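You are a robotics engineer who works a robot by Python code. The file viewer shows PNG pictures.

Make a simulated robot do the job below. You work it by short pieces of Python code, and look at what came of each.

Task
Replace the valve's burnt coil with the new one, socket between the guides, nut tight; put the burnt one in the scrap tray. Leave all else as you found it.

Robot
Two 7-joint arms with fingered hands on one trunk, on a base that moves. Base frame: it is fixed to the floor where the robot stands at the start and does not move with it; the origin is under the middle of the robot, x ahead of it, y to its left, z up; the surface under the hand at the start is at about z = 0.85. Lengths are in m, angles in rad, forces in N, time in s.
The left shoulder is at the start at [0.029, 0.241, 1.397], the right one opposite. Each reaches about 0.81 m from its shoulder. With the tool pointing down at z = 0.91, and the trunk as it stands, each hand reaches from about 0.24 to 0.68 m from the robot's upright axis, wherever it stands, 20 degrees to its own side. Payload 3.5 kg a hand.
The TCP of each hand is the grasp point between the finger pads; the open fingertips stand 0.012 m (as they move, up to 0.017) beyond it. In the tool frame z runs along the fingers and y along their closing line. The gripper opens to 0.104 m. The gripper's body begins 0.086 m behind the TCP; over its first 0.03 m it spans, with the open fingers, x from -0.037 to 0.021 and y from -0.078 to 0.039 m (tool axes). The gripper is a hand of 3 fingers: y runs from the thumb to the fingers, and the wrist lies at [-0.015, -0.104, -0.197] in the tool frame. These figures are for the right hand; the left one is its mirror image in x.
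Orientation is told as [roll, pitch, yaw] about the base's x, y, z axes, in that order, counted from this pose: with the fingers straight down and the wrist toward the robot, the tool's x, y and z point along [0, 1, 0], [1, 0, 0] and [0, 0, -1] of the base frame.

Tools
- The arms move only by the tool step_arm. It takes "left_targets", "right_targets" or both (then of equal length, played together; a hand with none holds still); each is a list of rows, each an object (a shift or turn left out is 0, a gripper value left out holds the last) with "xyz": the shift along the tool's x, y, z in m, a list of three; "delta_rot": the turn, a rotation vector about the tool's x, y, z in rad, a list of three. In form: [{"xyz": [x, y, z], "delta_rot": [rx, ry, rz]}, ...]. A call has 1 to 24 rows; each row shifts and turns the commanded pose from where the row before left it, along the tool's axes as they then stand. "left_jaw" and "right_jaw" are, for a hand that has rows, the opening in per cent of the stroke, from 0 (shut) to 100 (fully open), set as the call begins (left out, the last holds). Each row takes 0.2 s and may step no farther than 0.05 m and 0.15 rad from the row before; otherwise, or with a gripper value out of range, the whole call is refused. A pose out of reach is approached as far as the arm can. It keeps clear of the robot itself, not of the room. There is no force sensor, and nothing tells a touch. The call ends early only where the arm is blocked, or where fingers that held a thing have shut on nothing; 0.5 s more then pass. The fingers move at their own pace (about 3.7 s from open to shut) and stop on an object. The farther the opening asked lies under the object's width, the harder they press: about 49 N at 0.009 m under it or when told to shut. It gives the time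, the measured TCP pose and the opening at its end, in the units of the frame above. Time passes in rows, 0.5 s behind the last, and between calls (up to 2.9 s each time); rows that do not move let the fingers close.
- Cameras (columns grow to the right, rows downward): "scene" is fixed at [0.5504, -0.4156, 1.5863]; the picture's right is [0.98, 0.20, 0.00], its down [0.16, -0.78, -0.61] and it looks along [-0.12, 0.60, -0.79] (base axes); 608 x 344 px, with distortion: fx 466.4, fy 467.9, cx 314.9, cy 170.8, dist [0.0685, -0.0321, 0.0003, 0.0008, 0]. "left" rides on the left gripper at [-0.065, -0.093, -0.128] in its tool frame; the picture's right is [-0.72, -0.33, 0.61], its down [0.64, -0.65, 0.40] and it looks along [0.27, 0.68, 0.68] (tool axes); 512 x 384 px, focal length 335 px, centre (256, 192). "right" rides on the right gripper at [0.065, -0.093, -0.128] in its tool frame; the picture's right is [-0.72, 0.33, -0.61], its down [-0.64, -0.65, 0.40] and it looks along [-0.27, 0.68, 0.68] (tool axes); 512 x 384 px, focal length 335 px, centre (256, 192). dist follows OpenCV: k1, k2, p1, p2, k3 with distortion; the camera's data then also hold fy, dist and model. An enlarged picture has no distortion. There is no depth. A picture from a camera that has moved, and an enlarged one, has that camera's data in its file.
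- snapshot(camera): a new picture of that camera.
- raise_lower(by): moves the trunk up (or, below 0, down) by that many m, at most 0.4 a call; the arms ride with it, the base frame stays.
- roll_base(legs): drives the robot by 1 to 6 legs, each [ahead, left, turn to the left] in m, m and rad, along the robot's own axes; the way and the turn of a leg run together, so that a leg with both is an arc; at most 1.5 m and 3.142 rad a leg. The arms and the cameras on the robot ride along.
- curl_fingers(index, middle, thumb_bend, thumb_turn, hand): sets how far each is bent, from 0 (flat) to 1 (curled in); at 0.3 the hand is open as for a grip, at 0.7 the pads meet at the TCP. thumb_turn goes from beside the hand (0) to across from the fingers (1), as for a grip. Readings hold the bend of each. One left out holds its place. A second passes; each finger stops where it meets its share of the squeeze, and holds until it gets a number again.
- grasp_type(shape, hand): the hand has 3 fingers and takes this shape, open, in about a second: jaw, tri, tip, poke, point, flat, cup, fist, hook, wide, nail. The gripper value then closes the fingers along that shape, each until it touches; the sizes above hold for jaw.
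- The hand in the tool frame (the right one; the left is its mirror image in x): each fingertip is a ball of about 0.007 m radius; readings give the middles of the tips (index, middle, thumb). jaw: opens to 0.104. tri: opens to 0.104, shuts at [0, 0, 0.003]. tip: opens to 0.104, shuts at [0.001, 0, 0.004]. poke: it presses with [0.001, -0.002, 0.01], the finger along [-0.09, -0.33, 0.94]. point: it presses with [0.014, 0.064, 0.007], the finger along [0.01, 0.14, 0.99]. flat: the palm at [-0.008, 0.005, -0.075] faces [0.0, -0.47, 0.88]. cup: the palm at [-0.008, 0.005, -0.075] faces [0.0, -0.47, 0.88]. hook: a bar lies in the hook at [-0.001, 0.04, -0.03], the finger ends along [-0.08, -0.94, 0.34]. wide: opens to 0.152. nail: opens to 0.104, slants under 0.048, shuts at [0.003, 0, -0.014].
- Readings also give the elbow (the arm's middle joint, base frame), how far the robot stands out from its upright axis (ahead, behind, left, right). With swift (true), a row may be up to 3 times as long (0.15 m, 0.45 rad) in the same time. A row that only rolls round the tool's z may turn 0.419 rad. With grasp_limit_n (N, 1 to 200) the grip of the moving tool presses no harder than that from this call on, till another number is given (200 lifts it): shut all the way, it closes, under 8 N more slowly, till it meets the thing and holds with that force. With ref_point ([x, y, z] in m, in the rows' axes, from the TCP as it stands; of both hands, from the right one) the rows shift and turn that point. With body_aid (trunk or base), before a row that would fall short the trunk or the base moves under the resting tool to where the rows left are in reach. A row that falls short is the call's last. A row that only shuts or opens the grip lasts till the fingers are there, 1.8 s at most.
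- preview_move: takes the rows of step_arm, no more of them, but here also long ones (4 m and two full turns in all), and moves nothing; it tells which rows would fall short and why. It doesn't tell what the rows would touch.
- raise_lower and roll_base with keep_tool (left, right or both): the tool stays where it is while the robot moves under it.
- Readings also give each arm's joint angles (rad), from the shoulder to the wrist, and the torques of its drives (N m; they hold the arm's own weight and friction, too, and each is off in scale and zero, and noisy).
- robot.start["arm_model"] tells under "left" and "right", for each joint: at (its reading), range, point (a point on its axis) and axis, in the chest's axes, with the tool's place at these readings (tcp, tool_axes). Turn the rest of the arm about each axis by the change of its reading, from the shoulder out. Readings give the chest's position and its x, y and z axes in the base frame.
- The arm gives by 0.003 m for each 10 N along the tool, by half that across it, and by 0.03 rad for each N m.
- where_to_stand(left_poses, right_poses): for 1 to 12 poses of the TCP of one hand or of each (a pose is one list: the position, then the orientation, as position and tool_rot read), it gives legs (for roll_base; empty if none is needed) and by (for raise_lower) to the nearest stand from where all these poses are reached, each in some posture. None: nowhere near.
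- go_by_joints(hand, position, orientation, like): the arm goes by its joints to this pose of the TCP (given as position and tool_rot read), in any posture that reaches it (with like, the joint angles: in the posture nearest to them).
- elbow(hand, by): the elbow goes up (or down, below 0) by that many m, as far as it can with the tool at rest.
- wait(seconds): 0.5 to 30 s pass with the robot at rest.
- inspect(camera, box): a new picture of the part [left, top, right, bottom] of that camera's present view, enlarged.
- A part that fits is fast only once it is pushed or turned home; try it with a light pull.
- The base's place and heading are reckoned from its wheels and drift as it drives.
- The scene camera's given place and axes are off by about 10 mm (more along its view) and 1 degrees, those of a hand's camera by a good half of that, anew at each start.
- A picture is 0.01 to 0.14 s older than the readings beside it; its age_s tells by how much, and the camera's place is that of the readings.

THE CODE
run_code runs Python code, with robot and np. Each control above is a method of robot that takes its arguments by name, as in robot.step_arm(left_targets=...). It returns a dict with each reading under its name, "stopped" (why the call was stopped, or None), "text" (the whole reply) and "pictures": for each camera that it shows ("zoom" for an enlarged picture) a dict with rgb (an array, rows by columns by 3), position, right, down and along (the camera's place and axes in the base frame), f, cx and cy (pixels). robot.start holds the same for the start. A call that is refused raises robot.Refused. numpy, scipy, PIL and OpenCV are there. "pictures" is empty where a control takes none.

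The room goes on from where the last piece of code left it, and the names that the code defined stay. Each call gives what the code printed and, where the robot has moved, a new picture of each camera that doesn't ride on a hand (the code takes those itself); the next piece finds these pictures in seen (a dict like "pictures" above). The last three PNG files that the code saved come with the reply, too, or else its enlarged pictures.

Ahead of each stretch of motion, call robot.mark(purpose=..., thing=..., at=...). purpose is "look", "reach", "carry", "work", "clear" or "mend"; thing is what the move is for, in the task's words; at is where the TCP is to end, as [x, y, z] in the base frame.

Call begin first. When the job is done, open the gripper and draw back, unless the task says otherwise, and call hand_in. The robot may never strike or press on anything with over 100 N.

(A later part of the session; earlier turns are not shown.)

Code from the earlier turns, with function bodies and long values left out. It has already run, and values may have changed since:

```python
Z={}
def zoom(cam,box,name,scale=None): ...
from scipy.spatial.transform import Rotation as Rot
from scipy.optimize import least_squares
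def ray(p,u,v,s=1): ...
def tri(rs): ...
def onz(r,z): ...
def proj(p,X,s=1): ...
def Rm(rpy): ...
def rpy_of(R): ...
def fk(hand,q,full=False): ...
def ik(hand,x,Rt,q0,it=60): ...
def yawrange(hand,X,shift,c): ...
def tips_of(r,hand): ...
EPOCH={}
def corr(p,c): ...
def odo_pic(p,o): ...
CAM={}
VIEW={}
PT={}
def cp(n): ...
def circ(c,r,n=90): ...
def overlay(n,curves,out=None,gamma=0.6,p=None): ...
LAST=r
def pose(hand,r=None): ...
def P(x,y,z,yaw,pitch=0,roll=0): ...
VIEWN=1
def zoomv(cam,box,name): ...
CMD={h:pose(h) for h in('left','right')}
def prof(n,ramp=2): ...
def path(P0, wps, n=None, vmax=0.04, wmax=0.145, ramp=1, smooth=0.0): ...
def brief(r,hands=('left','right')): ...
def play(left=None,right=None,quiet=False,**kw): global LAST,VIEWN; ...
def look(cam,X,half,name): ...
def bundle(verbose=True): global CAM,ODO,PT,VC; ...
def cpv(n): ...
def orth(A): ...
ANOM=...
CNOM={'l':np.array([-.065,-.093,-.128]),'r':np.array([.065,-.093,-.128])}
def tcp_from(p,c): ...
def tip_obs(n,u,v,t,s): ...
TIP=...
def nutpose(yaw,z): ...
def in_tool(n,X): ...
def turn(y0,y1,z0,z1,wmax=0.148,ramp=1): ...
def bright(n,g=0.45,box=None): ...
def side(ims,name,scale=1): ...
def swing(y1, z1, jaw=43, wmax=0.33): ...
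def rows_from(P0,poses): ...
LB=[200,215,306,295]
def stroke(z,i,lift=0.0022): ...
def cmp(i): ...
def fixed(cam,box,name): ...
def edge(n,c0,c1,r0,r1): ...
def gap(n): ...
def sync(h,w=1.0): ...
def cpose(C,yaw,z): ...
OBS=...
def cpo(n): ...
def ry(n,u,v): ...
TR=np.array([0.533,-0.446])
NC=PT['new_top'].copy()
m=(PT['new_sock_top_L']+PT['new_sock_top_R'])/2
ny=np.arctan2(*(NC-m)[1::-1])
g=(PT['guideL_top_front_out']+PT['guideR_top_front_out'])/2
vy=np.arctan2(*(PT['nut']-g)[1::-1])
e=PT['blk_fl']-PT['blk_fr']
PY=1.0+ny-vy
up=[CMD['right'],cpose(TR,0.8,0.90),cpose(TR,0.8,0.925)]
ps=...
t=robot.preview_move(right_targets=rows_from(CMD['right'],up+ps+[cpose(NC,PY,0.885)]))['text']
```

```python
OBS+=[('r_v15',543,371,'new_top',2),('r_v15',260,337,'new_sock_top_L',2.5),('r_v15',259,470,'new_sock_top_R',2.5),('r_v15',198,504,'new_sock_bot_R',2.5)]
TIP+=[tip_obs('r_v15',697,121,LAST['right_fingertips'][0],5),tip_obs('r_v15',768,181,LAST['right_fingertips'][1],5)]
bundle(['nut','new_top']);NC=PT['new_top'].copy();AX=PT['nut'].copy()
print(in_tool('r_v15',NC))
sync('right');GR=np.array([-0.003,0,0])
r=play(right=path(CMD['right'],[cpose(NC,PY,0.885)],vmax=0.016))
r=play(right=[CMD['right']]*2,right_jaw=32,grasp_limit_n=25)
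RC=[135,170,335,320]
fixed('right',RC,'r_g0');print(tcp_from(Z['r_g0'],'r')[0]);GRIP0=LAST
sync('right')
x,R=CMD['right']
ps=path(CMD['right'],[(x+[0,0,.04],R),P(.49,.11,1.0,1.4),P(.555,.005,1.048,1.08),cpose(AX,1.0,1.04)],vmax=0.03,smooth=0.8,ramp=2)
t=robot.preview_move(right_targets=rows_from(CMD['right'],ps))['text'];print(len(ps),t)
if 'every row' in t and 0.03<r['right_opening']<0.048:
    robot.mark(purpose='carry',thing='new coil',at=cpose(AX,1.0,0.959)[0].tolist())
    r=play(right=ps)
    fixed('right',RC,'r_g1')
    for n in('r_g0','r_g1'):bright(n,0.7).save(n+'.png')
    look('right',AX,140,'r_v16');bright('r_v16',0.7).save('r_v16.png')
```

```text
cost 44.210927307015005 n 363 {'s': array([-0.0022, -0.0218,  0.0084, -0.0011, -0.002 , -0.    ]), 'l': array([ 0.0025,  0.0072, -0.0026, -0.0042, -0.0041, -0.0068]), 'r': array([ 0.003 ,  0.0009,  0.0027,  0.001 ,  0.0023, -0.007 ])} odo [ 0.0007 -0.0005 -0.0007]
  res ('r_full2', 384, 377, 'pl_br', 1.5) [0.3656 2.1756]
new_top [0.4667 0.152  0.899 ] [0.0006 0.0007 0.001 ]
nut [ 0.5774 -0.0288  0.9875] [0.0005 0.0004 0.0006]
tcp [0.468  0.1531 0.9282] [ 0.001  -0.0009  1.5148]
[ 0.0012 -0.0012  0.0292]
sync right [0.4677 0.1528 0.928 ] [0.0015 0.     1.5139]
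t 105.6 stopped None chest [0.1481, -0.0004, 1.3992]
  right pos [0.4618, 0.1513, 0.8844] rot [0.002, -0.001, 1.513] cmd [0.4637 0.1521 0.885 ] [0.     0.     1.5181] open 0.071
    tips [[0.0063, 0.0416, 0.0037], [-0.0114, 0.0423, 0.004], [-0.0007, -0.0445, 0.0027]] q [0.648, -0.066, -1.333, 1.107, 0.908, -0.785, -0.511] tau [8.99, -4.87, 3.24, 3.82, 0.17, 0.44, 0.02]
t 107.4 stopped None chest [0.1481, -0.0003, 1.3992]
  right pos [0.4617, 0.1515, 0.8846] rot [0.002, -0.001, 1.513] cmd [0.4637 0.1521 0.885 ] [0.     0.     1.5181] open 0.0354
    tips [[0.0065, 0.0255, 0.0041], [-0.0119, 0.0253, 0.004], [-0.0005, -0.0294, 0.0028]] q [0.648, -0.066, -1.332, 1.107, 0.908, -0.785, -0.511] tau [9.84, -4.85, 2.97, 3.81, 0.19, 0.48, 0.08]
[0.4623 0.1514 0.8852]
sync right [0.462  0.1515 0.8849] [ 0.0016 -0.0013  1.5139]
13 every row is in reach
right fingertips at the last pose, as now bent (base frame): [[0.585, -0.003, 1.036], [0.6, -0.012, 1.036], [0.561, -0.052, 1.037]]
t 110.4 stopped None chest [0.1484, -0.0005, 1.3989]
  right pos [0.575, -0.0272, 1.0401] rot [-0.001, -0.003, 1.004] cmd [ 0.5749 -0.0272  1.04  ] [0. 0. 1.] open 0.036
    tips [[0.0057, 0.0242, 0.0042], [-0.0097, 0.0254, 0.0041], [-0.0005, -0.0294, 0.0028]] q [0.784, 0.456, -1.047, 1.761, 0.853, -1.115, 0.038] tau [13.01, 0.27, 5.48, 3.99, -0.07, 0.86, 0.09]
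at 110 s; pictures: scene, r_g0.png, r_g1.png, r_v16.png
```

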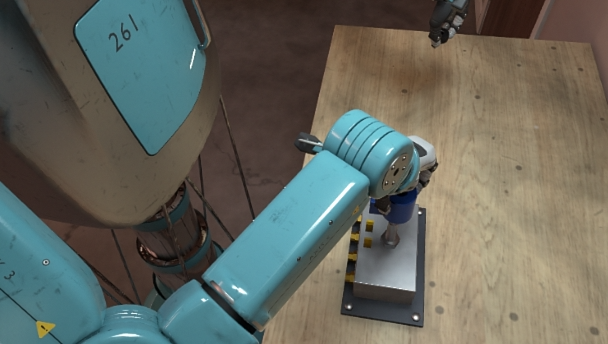

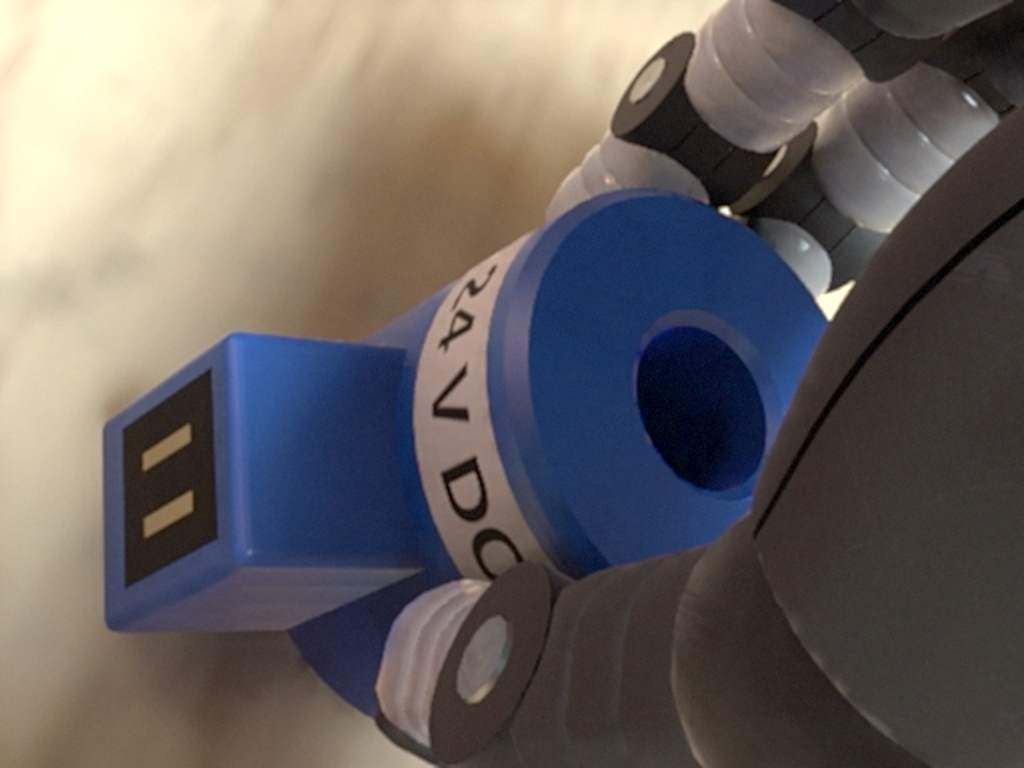

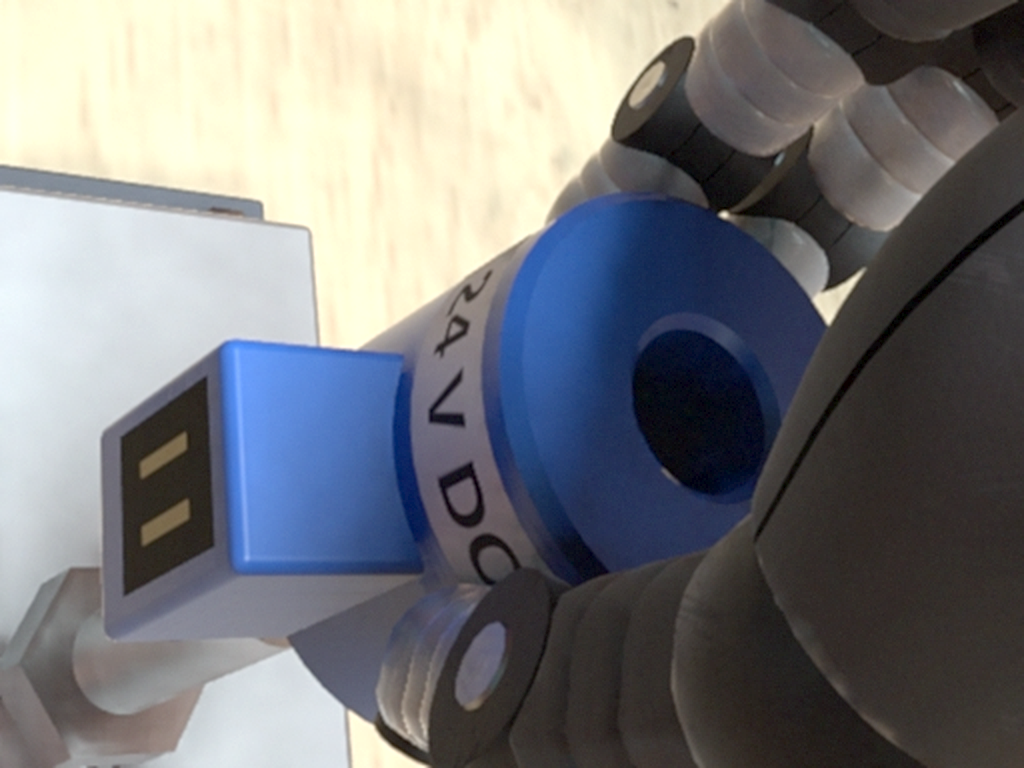

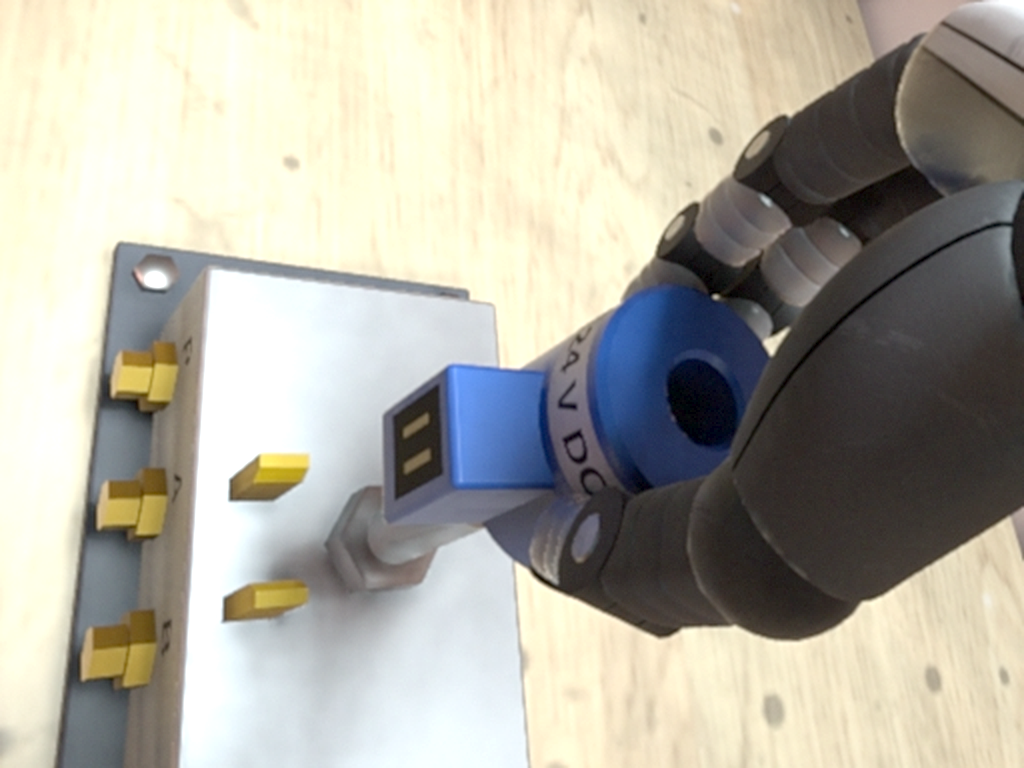

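```python
OBS+=[('r_v16',209,266,'blk_fl',1.5),('r_v16',494,304,'blk_bl',1.5),('r_v16',118,241,'pl_fl',1.5),('r_v16',468,290,'pl_bl',1.5),('r_v16',260,454,'guideL_top_front_out',1.5),('r_v16',222,621,'guideR_bot_front_out',1.5)]
bundle(['nut']);AX=PT['nut'].copy()
print(in_tool('r_v16',AX))
Rz=lambda a:Rot.from_rotvec([0,0,a]).as_matrix()
ny=0.553
MOD=np.array([Rz(-ny)@(PT[k]-PT['new_top']) for k in('new_top','new_sock_top_L','new_sock_top_R','new_sock_bot_R')]);MOD=np.vstack([MOD,MOD[3]+MOD[1]-MOD[2]]);print(MOD)
def fitpose(n,uv,X0,y0):
    p=cpv(n)
    def res(x):return np.r_[((proj(p,x[:3]+Rot.from_euler('xyz',x[3:]).apply(MOD),2)-uv)/2.5).ravel(),x[3:5]/0.03]
    s=least_squares(res,np.r_[X0,0,0,y0],x_scale=0.01);print(n,s.x,s.cost,np.sqrt(np.diag(np.linalg.inv(s.jac.T@s.jac))));return s.x
a0=fitpose('r_g0',[(710,404),(234,337),(243,562),(108,629),(104,424)],NC,ny)
a1=fitpose('r_g1',[(706,408),(228,344),(240,570),(108,637),(103,432)],AX+[0,0,.067],0.04)
print(in_tool('r_g0',a0[:3]),in_tool('r_g1',a1[:3]))
bot=a1[:3]+Rot.from_euler('xyz',a1[3:]).apply([0,0,-0.049]);print('bottom',bot,bot-AX)
zoom('scene',[355,185,445,255],'s_h',2)
cs=[circ([AX[0],AX[1],a1[2]-0.0015],0.0232),circ([AX[0],AX[1],a1[2]-0.0475],0.0232),circ([AX[0],AX[1],0.9235],0.008),circ([AX[0],AX[1],0.972],0.008)]
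overlay('s_h',cs);overlay('r_g1',cs,p=cpv('r_g1'))
```

```text
cost 45.63090257550579 n 381 {'s': array([-0.0022, -0.0218,  0.0085, -0.0012, -0.0019,  0.    ]), 'l': array([ 0.0024,  0.0073, -0.0026, -0.0042, -0.0041, -0.0067]), 'r': array([ 0.0032,  0.001 ,  0.0027,  0.001 ,  0.0023, -0.007 ])} odo [ 0.0007 -0.0005 -0.0008]
  res ('r_full2', 384, 377, 'pl_br', 1.5) [0.3516 2.1978]
nut [ 0.5774 -0.0289  0.9874] [0.0005 0.0004 0.0006]
tcp [ 0.5761 -0.0274  1.0408] [-0.0006 -0.0018  1.0051]
[-0.0019 -0.0007  0.0534]
[[ 0.      0.      0.    ]
 [-0.0395  0.0102 -0.0207]
 [-0.0398 -0.0108 -0.02  ]
 [-0.0396 -0.0108 -0.0488]
 [-0.0393  0.0102 -0.0495]]
r_g0 [0.4662 0.1503 0.8994 0.0029 0.0116 0.5419] 0.46824347770128566 [0.0003 0.0005 0.0008 0.0078 0.0083 0.0085]
r_g1 [ 0.5787 -0.0305  1.0546 -0.0013 -0.0002  0.037 ] 0.05351311980197791 [0.0005 0.0003 0.0008 0.0077 0.0084 0.0084]
tcp [0.4623 0.1514 0.8852] [ 0.0012 -0.0015  1.5148]
tcp [ 0.5761 -0.0274  1.0408] [-0.0006 -0.0018  1.0051]
[-0.004  -0.0008 -0.0142] [-0.0039 -0.0012 -0.0139]
bottom [ 0.5787 -0.0306  1.0056] [ 0.0013 -0.0017  0.0182]
s_h (346, 608, 3) {'position': array([ 0.5504, -0.4156,  1.5863]), 'right': array([0.9804, 0.1969, 0.    ]), 'down': array([ 0.1562, -0.7777, -0.6089]), 'along': array([-0.1199,  0.597 , -0.7933]), 'f': np.float64(2314.6), 'cx': np.float64(-116.1), 'cy': np.float64(-69.9), 'age_s': np.float64(0.084)}
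at 110 s; pictures: s_h.png, s_h_o.png, r_g1_o.png
```

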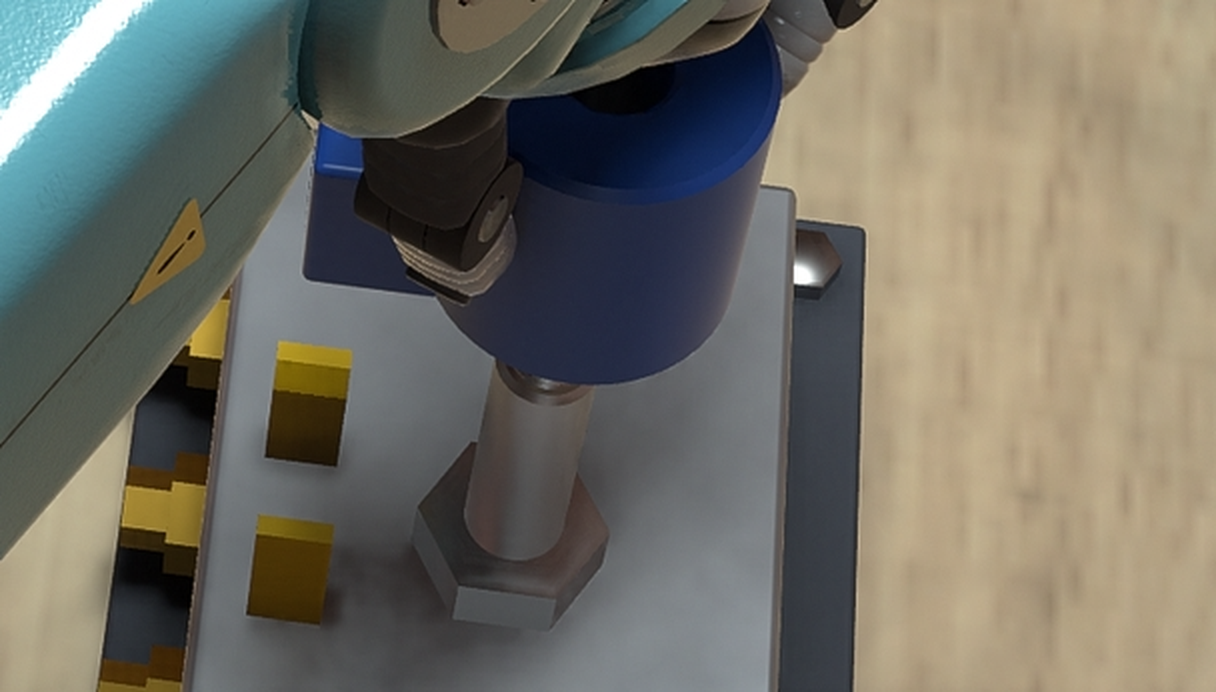

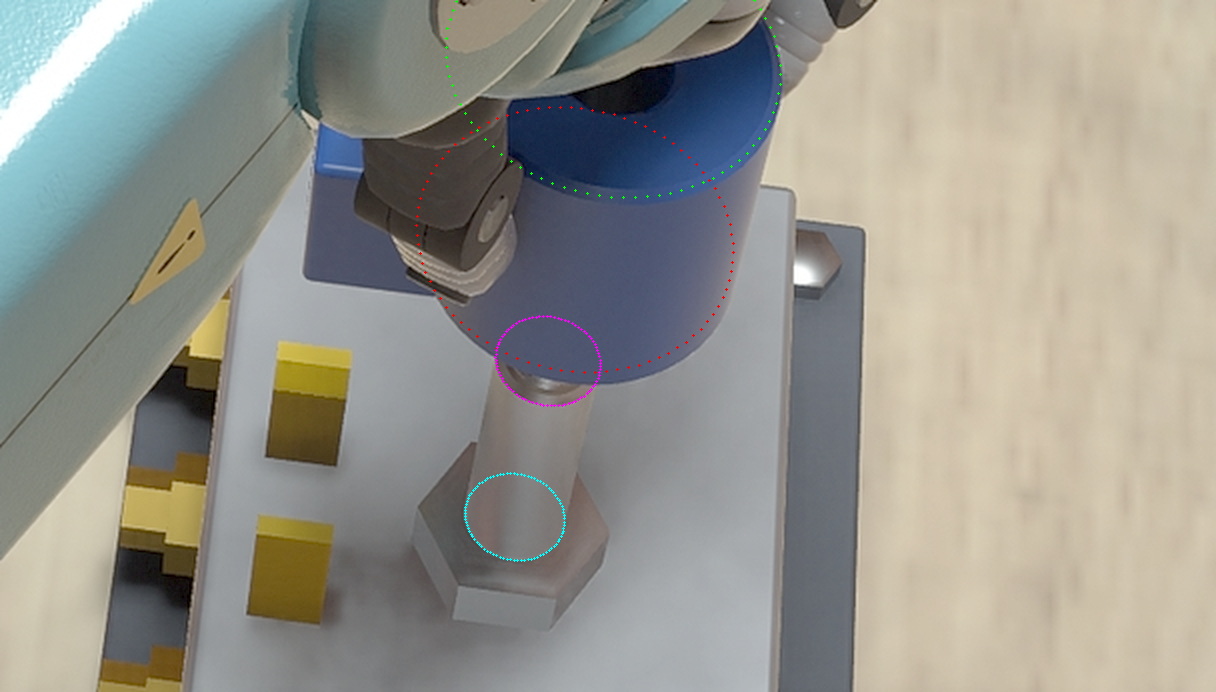

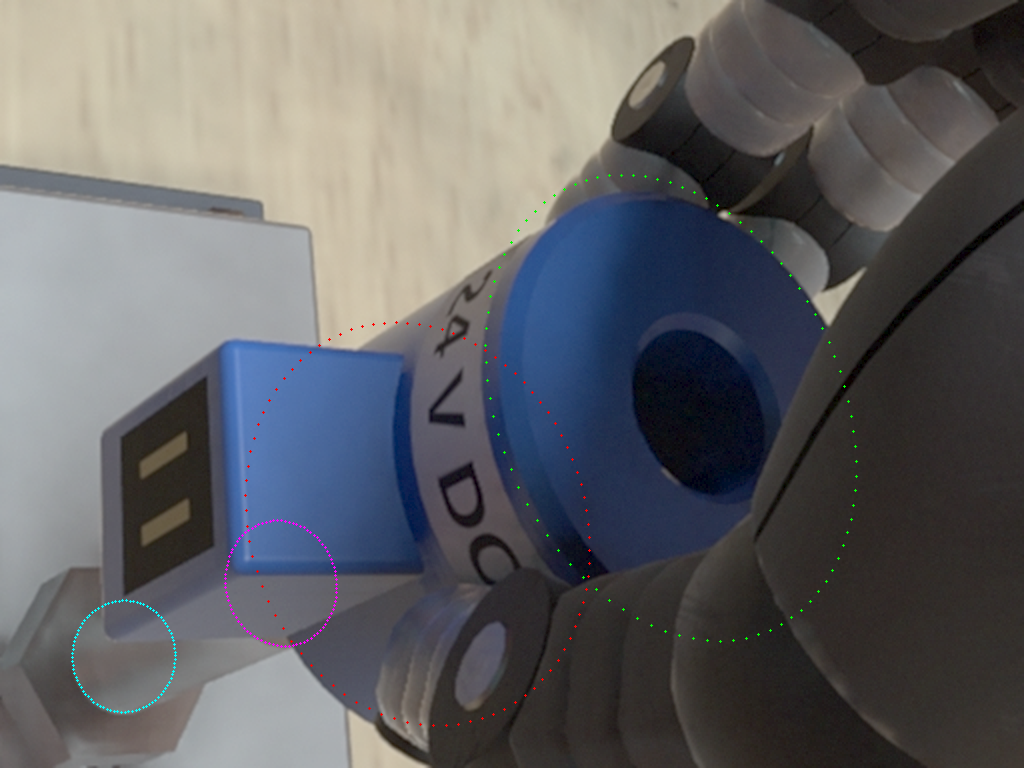

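```python
CMD['right']=(np.array([0.5757,-0.0273,1.0406]),Rm([-0.0007,-0.002,1.005]))
x,R=CMD['right'];x1=x+[-0.0007,0.0015,0]
robot.mark(purpose='carry',thing='new coil',at=(x1-[0,0,.082]).tolist())
r=play(right=path(CMD['right'],[(x1-[0,0,.008],R),(x1-[0,0,.041],R)],vmax=0.007))
fixed('right',RC,'r_g2');bright('r_g2',0.7).save('r_g2.png');zc=(tcp_from(Z['r_g2'],'r')[0][2]+r['right_position'][2])/2;print(zc-CMD['right'][0][2])
zoom('scene',[355,195,445,265],'s_h2',2)
```

```text
t 112.1 stopped None chest [0.1482, -0.0004, 1.3989]
  right pos [0.5764, -0.0258, 0.9997] rot [-0.001, -0.001, 1.005] cmd [ 0.575  -0.0258  0.9996] [-0.0007 -0.002   1.005 ] open 0.0359
    tips [[0.0057, 0.0242, 0.0042], [-0.0097, 0.0254, 0.0041], [-0.0005, -0.0294, 0.0028]] q [0.73, 0.433, -1.075, 1.67, 0.817, -1.019, -0.012] tau [12.2, -0.07, 5.41, 4.06, -0.27, 1.07, 0.05]
-0.0004900796734815804
s_h2 (346, 608, 3) {'position': array([ 0.5504, -0.4156,  1.5863]), 'right': array([0.9804, 0.1969, 0.    ]), 'down': array([ 0.1562, -0.7777, -0.6089]), 'along': array([-0.1199,  0.597 , -0.7933]), 'f': np.float64(2314.6), 'cx': np.float64(-116.1), 'cy': np.float64(-119.0), 'age_s': np.float64(0.115)}
at 112 s; pictures: scene, r_g2.png, s_h2.png
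```

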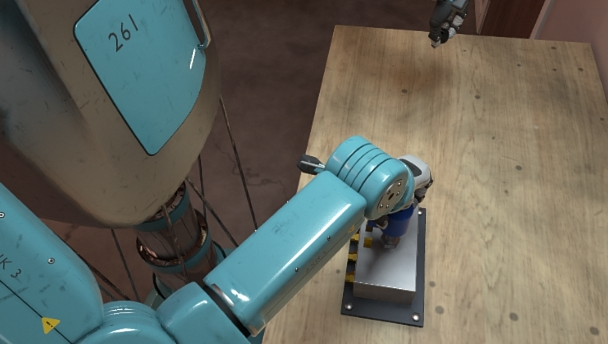

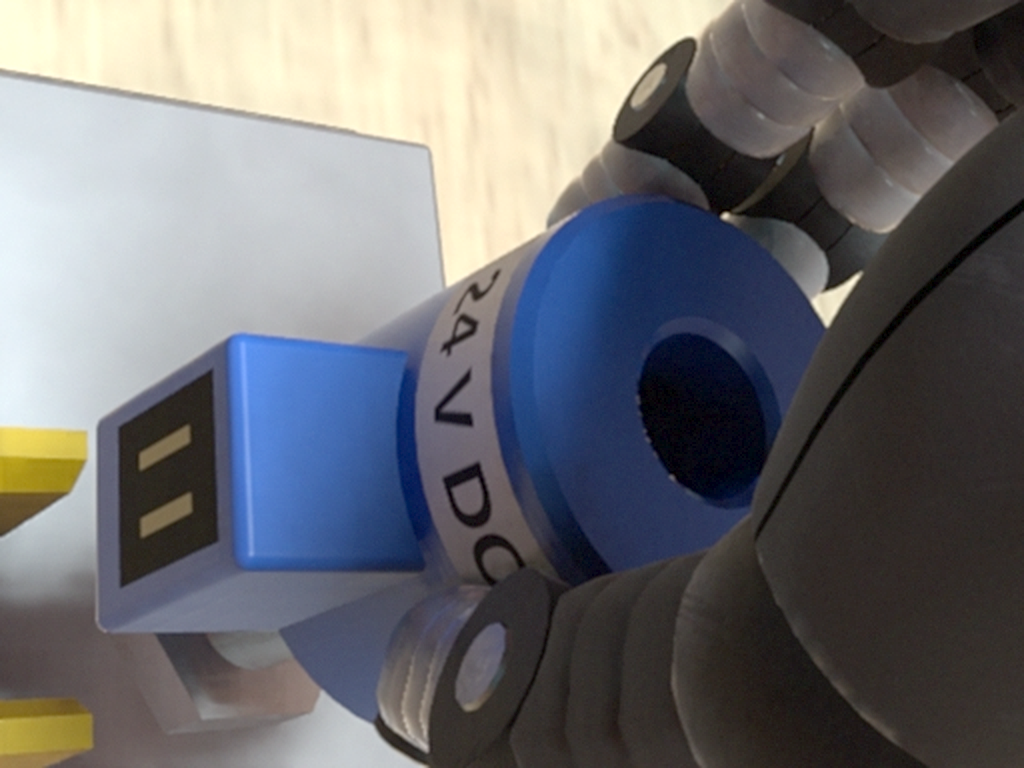

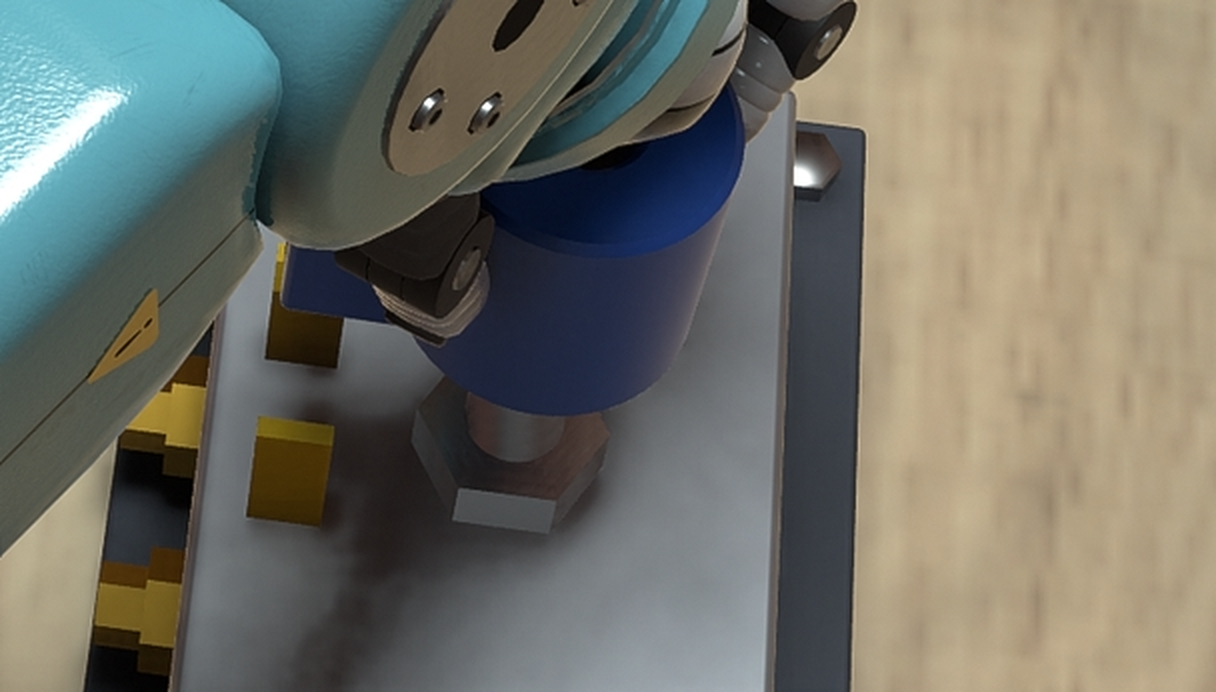

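```python
r=play(right=path(CMD['right'],[(x1+[-0.0004,0,-.0838],R)],vmax=0.008))
fixed('right',RC,'r_g3');bright('r_g3',0.7).save('r_g3.png');zc=(tcp_from(Z['r_g3'],'r')[0][2]+r['right_position'][2])/2;print(zc,zc-CMD['right'][0][2])
look('right',AX-[0,0,.03],100,'r_v17');bright('r_v17',0.7).save('r_v17.png')
zoom('scene',[350,197,430,257],'s_h3',2)
```

```text
t 113.9 stopped None chest [0.1479, -0.0005, 1.399]
  right pos [0.5756, -0.0262, 0.9595] rot [-0.003, -0.003, 1.005] cmd [ 0.5746 -0.0258  0.9568] [-0.0007 -0.002   1.005 ] open 0.0361
    tips [[0.0057, 0.0242, 0.0042], [-0.0097, 0.0254, 0.0041], [-0.0005, -0.0294, 0.0028]] q [0.681, 0.407, -1.098, 1.564, 0.794, -0.918, -0.068] tau [10.45, 0.38, 3.82, 3.47, -0.09, 0.46, 0.09]
0.9587171822145263 0.0019171822145263029
s_h3 (346, 608, 3) {'position': array([ 0.5504, -0.4156,  1.5863]), 'right': array([0.9804, 0.1969, 0.    ]), 'down': array([ 0.1562, -0.7777, -0.6089]), 'along': array([-0.1199,  0.597 , -0.7933]), 'f': np.float64(2701.5), 'cx': np.float64(-129.1), 'cy': np.float64(-150.7), 'age_s': np.float64(0.113)}
at 114 s; pictures: scene, r_g3.png, r_v17.png, s_h3.png
```

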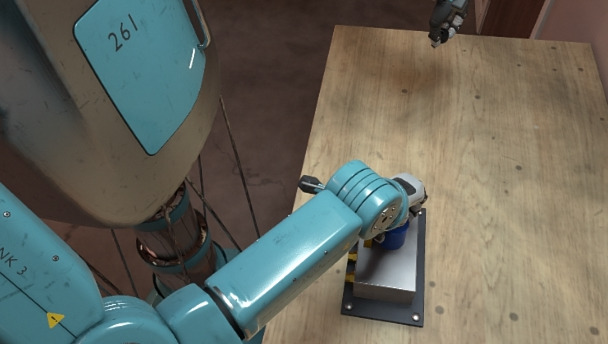

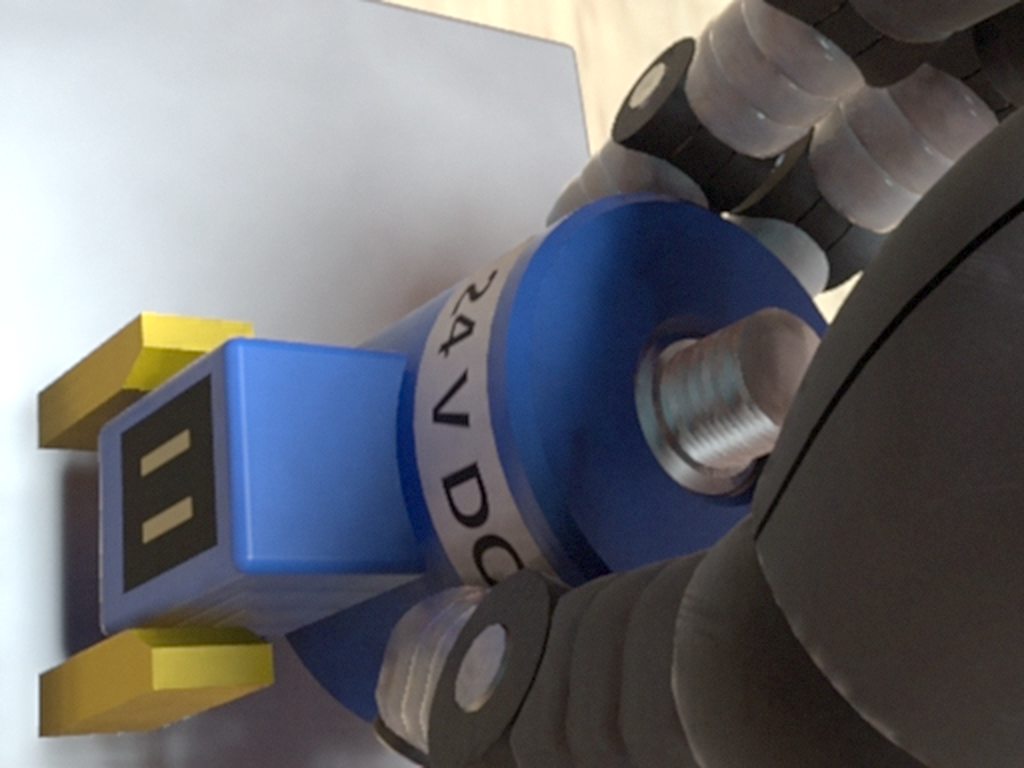

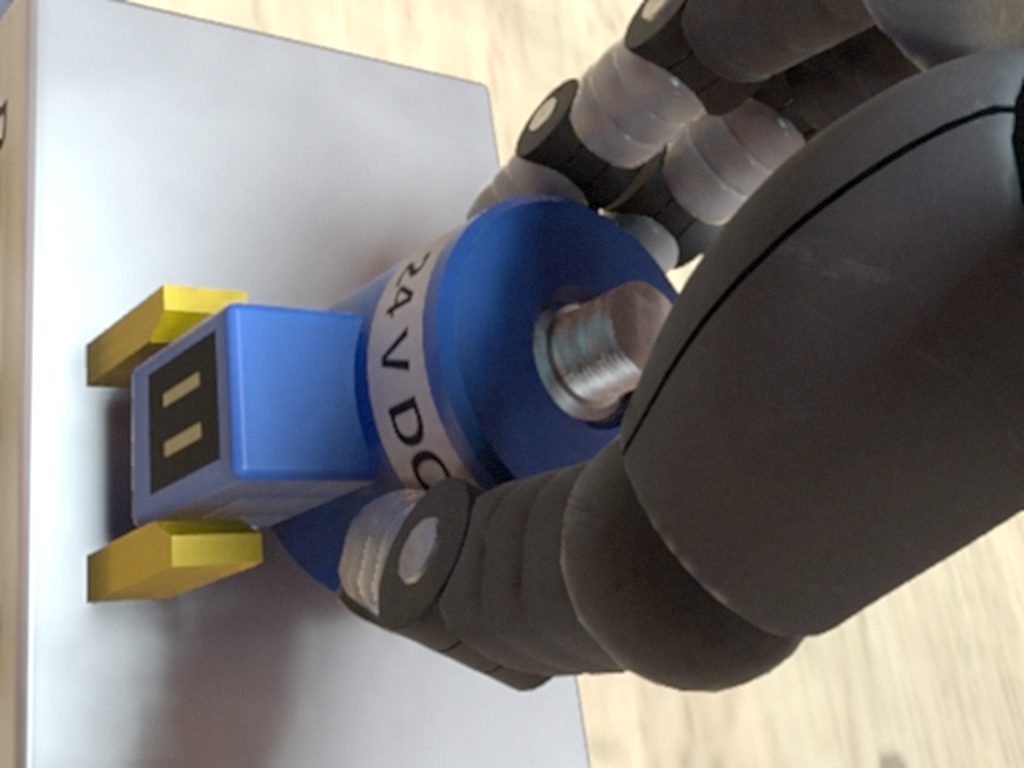

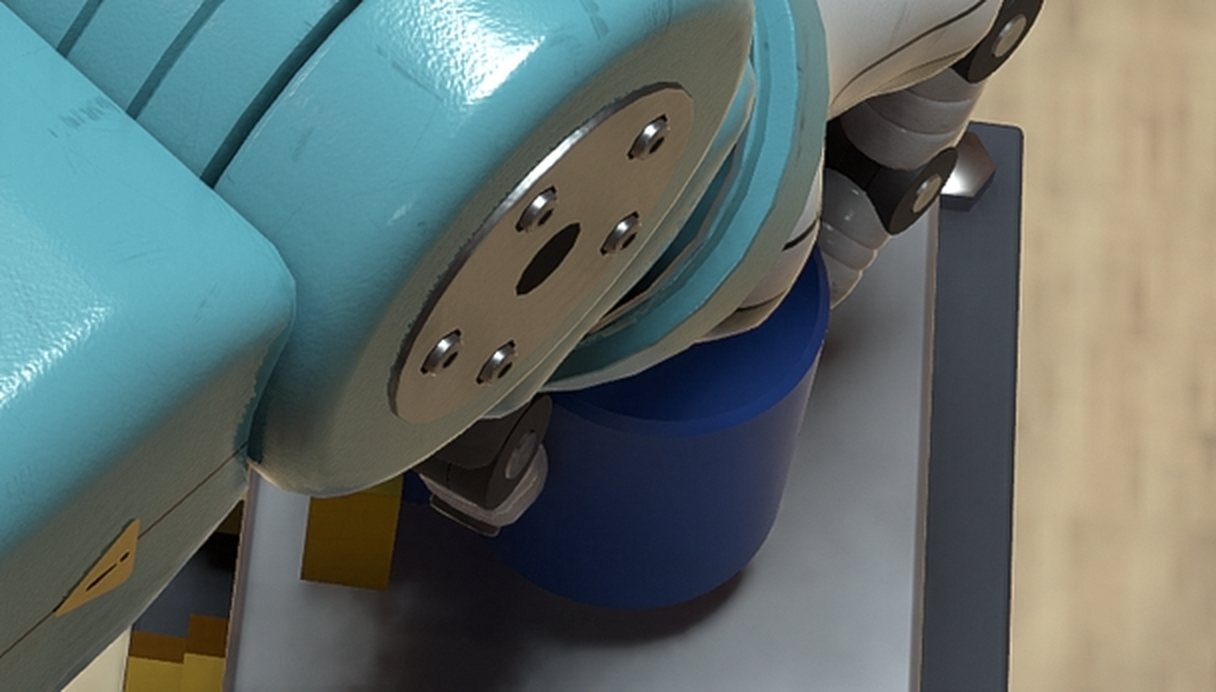

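```python
fixed('left',LB,'l_park3');bright('l_park3').save('l_park3.png');bright('l_s5').save('l_s5.png');print(LAST['left_fingertips'])
```

```text
[[-0.0064, 0.017, 0.0029], [0.0104, 0.0197, 0.0029], [-0.0018, -0.0191, 0.0023]]
at 114 s; pictures: l_park3.png, l_s5.png
```

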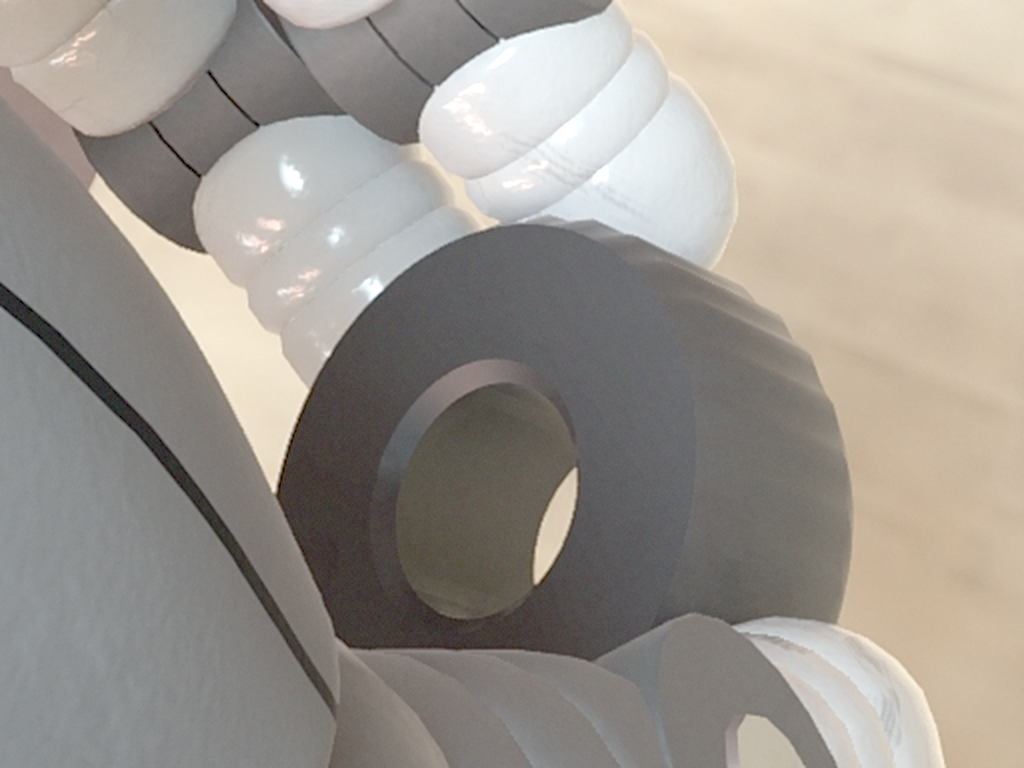

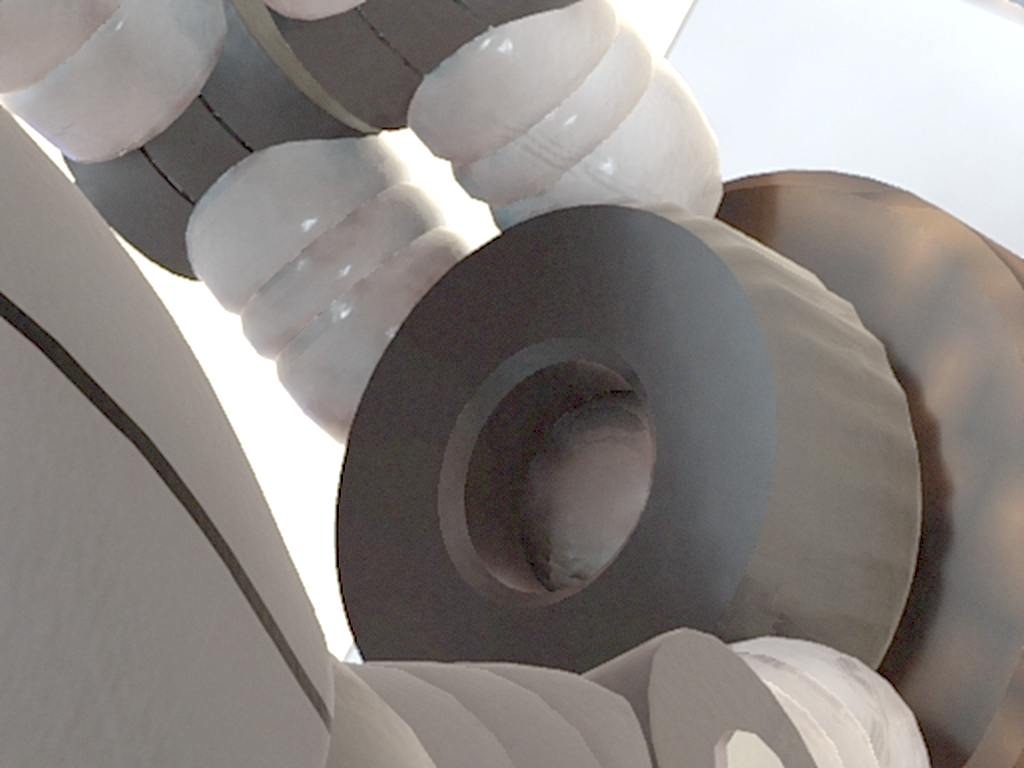

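```python
from scipy.ndimage import map_coordinates,gaussian_filter
def toolpic(n):
    p=dict(Z[n]);p['position']=CNOM[n[0]];p['right'],p['down'],p['along']=ANOM[n[0]].T;return corr(p,CAM[n[0]])
aa=np.linspace(0,2*np.pi,721)
def ring(x,r,h): return x[:3]+Rot.from_rotvec([x[3],x[4],0]).apply(np.c_[r*np.cos(aa),r*np.sin(aa),np.full(len(aa),h)])
def sd(c,uv):
    uv=np.array(uv,float);i=np.argmin(((c[None,:-1]-uv[:,None])**2).sum(2),1);t=c[i+1]-c[i];t/=np.linalg.norm(t,axis=1)[:,None];d=uv-c[i];return t[:,0]*d[:,1]-t[:,1]*d[:,0]
def fitnut(n,top,cham,bot,dims=None,x0=(0.002,0,-0.004,0,0)):
    p=toolpic(n)
    def res(x):
        d=dims if dims is not None else (0.0149,x[5],x[6],x[7])
        o=np.r_[sd(proj(p,ring(x,d[0],0),2),top),sd(proj(p,ring(x,d[1],0),2),cham)/1.5,sd(proj(p,ring(x,d[2],d[3]),2),bot)/1.5]
        return o if dims is not None else np.r_[o,(x[6]-0.0157)/0.0003,x[3:5]/0.01]
    s=least_squares(res,np.r_[x0] if dims is not None else np.r_[x0,0.0072,0.0157,0.013],x_scale=[.001]*3+[.05]*2+([] if dims is not None else [.001]*3),diff_step=None)
    print(n,s.x,'rms',np.sqrt(np.mean(s.fun**2)),'sd',np.sqrt(np.diag(np.linalg.inv(s.jac.T@s.jac))));return s.x
b0=fitnut('l_s5',[(336,535),(347,440),(380,360),(430,290),(500,234),(600,205),(680,226),(740,285),(777,420),(765,510),(730,610),(360,655)],[(438,495),(455,420),(500,362),(565,338),(620,355),(657,440),(530,606),(460,575)],[(922,495),(914,430),(890,358),(915,565),(880,665)])
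DIM=(0.0149,*b0[5:])
b1=fitnut('l_park3',[(279,492),(295,425),(318,375),(350,325),(400,275),(450,243),(525,224),(580,234),(696,460),(690,530),(660,615)],[(370,520),(383,450),(420,393),(495,358),(545,378),(579,470)],[(853,515),(845,450),(828,392),(848,580),(840,618)],DIM)
def shownut(n,b):overlay(n,[ring(b,DIM[0],0)[::8],ring(b,DIM[1],0)[::12],ring(b,DIM[2],DIM[3])[::8],ring(b,0.0062,0.0135)[::12]],p=toolpic(n),gamma=0.5)
shownut('l_park3',b1);shownut('l_s5',b0)
print('axis in tool',Rot.from_rotvec([b1[3],b1[4],0]).apply([0,0,1]))
```

```text
l_s5 [ 0.0024 -0.     -0.0038 -0.0023  0.0004  0.0074  0.0157  0.0128] rms 1.0399762579265497 sd [0.0002 0.0002 0.0003 0.0036 0.0043 0.     0.0002 0.0003]
l_park3 [ 0.0057 -0.0001 -0.0063 -0.0101 -0.0415] rms 1.208559570210632 sd [0.     0.     0.0001 0.0046 0.0049]
axis in tool [-0.0414  0.0101  0.9991]
at 114 s; pictures: l_park3_o.png, l_s5_o.png
```

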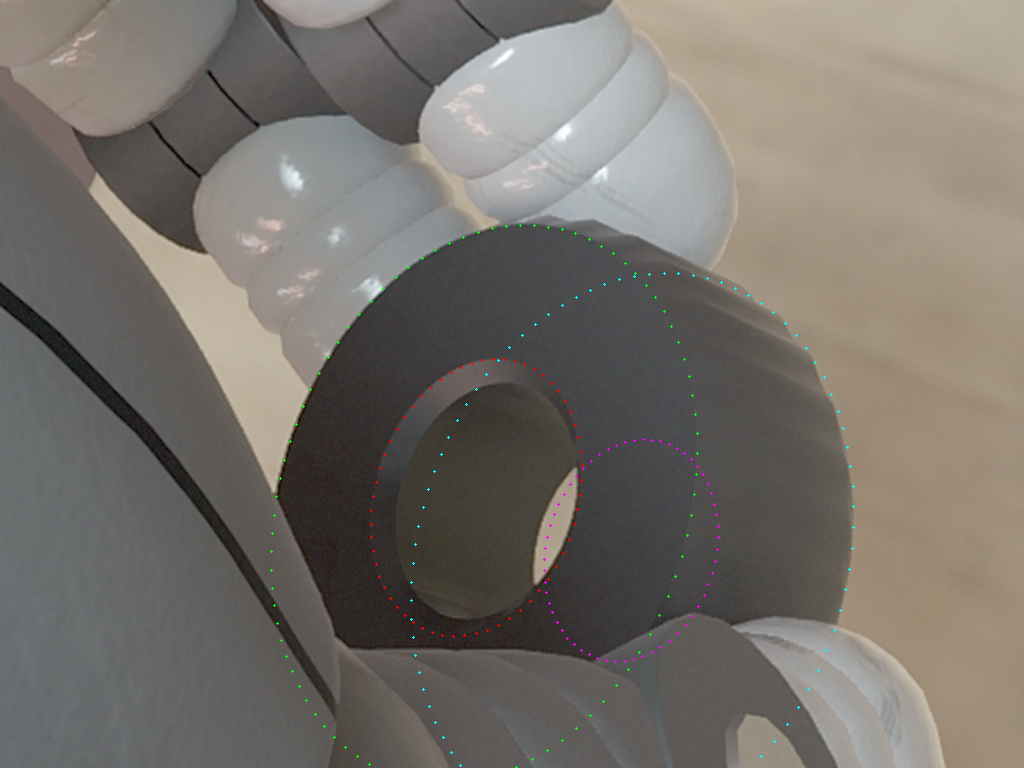

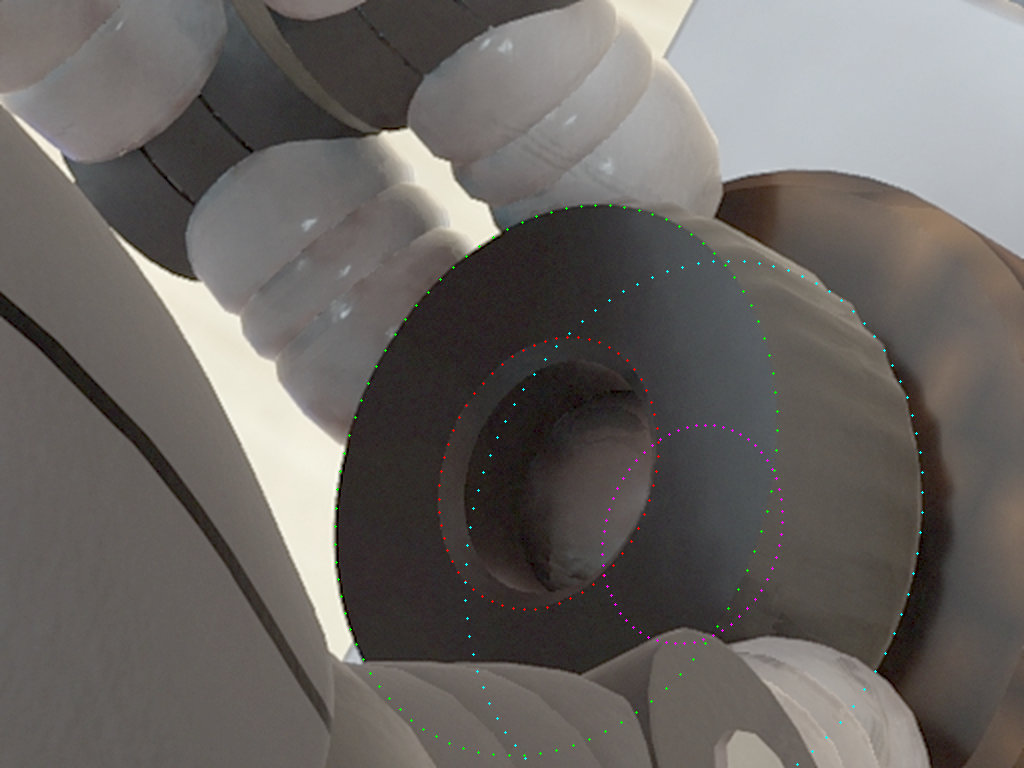

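```python
def heldpose(b,yaw,ztop,off=(0,0)):
    R=Rm([0,0,yaw])@Rot.from_rotvec([b[3],b[4],0]).as_matrix().T
    return np.array([AX[0]+off[0],AX[1]+off[1],ztop])-R@b[:3],R
robot.mark(purpose='clear',thing='new coil',at=[0.56,-0.29,1.07])
r=play(right=[CMD['right']],right_jaw=68)
sync('left');sync('right')
x,R=CMD['right']
Rr=path(CMD['right'],[(x+[0,0,.065],R),P(.572,-.08,1.05,1.0),P(.5595,-.289,1.072,1.0)],vmax=0.04,smooth=0.5,ramp=2)
L=[CMD['left']]*3+path(CMD['left'],[P(.587,0.02,1.04,1.09),heldpose(b1,1.1,1.022),heldpose(b1,1.1,1.011)],vmax=0.036,smooth=0.5,ramp=3)
Rr+=[Rr[-1]]*(len(L)-len(Rr))
t=robot.preview_move(left_targets=rows_from(CMD['left'],L),right_targets=rows_from(CMD['right'],Rr))['text'];print(len(L),t)
print([round(a[0][1]-b[0][1],3) for a,b in zip(L,Rr)])
if 'every row' in t:
    robot.mark(purpose='carry',thing='nut',at=heldpose(b1,1.1,0.9915)[0].tolist())
    r=play(L,Rr)
    look('left',AX,85,'l_v20');bright('l_v20',0.7).save('l_v20.png')
    fixed('left',LB,'l_h');shownut('l_h',b1)
    look('right',AX-[0,0,.03],60,'r_v20');bright('r_v20',0.6).save('r_v20.png')
```

```text
t 115.3 stopped None chest [0.1482, -0.0004, 1.3989]
  right pos [0.5756, -0.0247, 0.9564] rot [-0.003, -0.001, 1.005] cmd [ 0.5746 -0.0258  0.9568] [-0.0007 -0.002   1.005 ] open 0.0703
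    tips [[0.0064, 0.0421, 0.0033], [-0.0113, 0.0411, 0.0041], [-0.0006, -0.0437, 0.0035]] q [0.679, 0.405, -1.1, 1.559, 0.794, -0.915, -0.07] tau [11.12, 0.09, 4.21, 3.69, 0.03, 0.64, 0.07]
sync left [0.6176 0.3317 1.0492] [-0.0019  0.0041  1.0038]
sync right [ 0.5759 -0.0249  0.9564] [-0.0026 -0.0014  1.0054]
17 every row is in reach
left fingertips at the last pose, as now bent (base frame): [[0.595, -0.02, 1.001], [0.582, -0.01, 1.001], [0.574, -0.049, 1.002]]
right fingertips at the last pose, as now bent (base frame): [[0.576, -0.252, 1.068], [0.59, -0.261, 1.068], [0.534, -0.327, 1.069]]
[np.float64(0.357), np.float64(0.357), np.float64(0.367), np.float64(0.39), np.float64(0.408), np.float64(0.42), np.float64(0.423), np.float64(0.425), np.float64(0.428), np.float64(0.419), np.float64(0.396), np.float64(0.362), np.float64(0.327), np.float64(0.294), np.float64(0.271), np.float64(0.259), np.float64(0.258)]
t 119.1 stopped None chest [0.1482, -0.0004, 1.3991]
  left pos [0.5823, -0.0316, 1.0036] rot [0.041, 0.01, 1.102] cmd [ 0.5823 -0.0314  1.0045] [0.0415 0.0101 1.1002] open 0.025
    tips [[-0.0064, 0.017, 0.0029], [0.0104, 0.0197, 0.0029], [-0.0018, -0.0191, 0.0023]] q [1.161, -0.283, -1.677, 0.918, 0.803, -1.822, 2.347] tau [11.73, -3.66, 3.66, 2.36, -0.51, -0.31, 0.14]
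  right pos [0.5587, -0.2895, 1.0714] rot [0.0, 0.003, 0.995] cmd [ 0.5595 -0.289   1.072 ] [0. 0. 1.] open 0.0707
    tips [[0.0064, 0.0421, 0.0033], [-0.0113, 0.0411, 0.0041], [-0.0006, -0.0437, 0.0035]] q [0.628, 1.155, -0.801, 1.845, 1.524, -0.949, -0.552] tau [8.15, 7.18, 5.61, 1.62, 0.27, 0.54, 0.04]
at 119 s; pictures: scene, l_v20.png, l_h_o.png, r_v20.png
```

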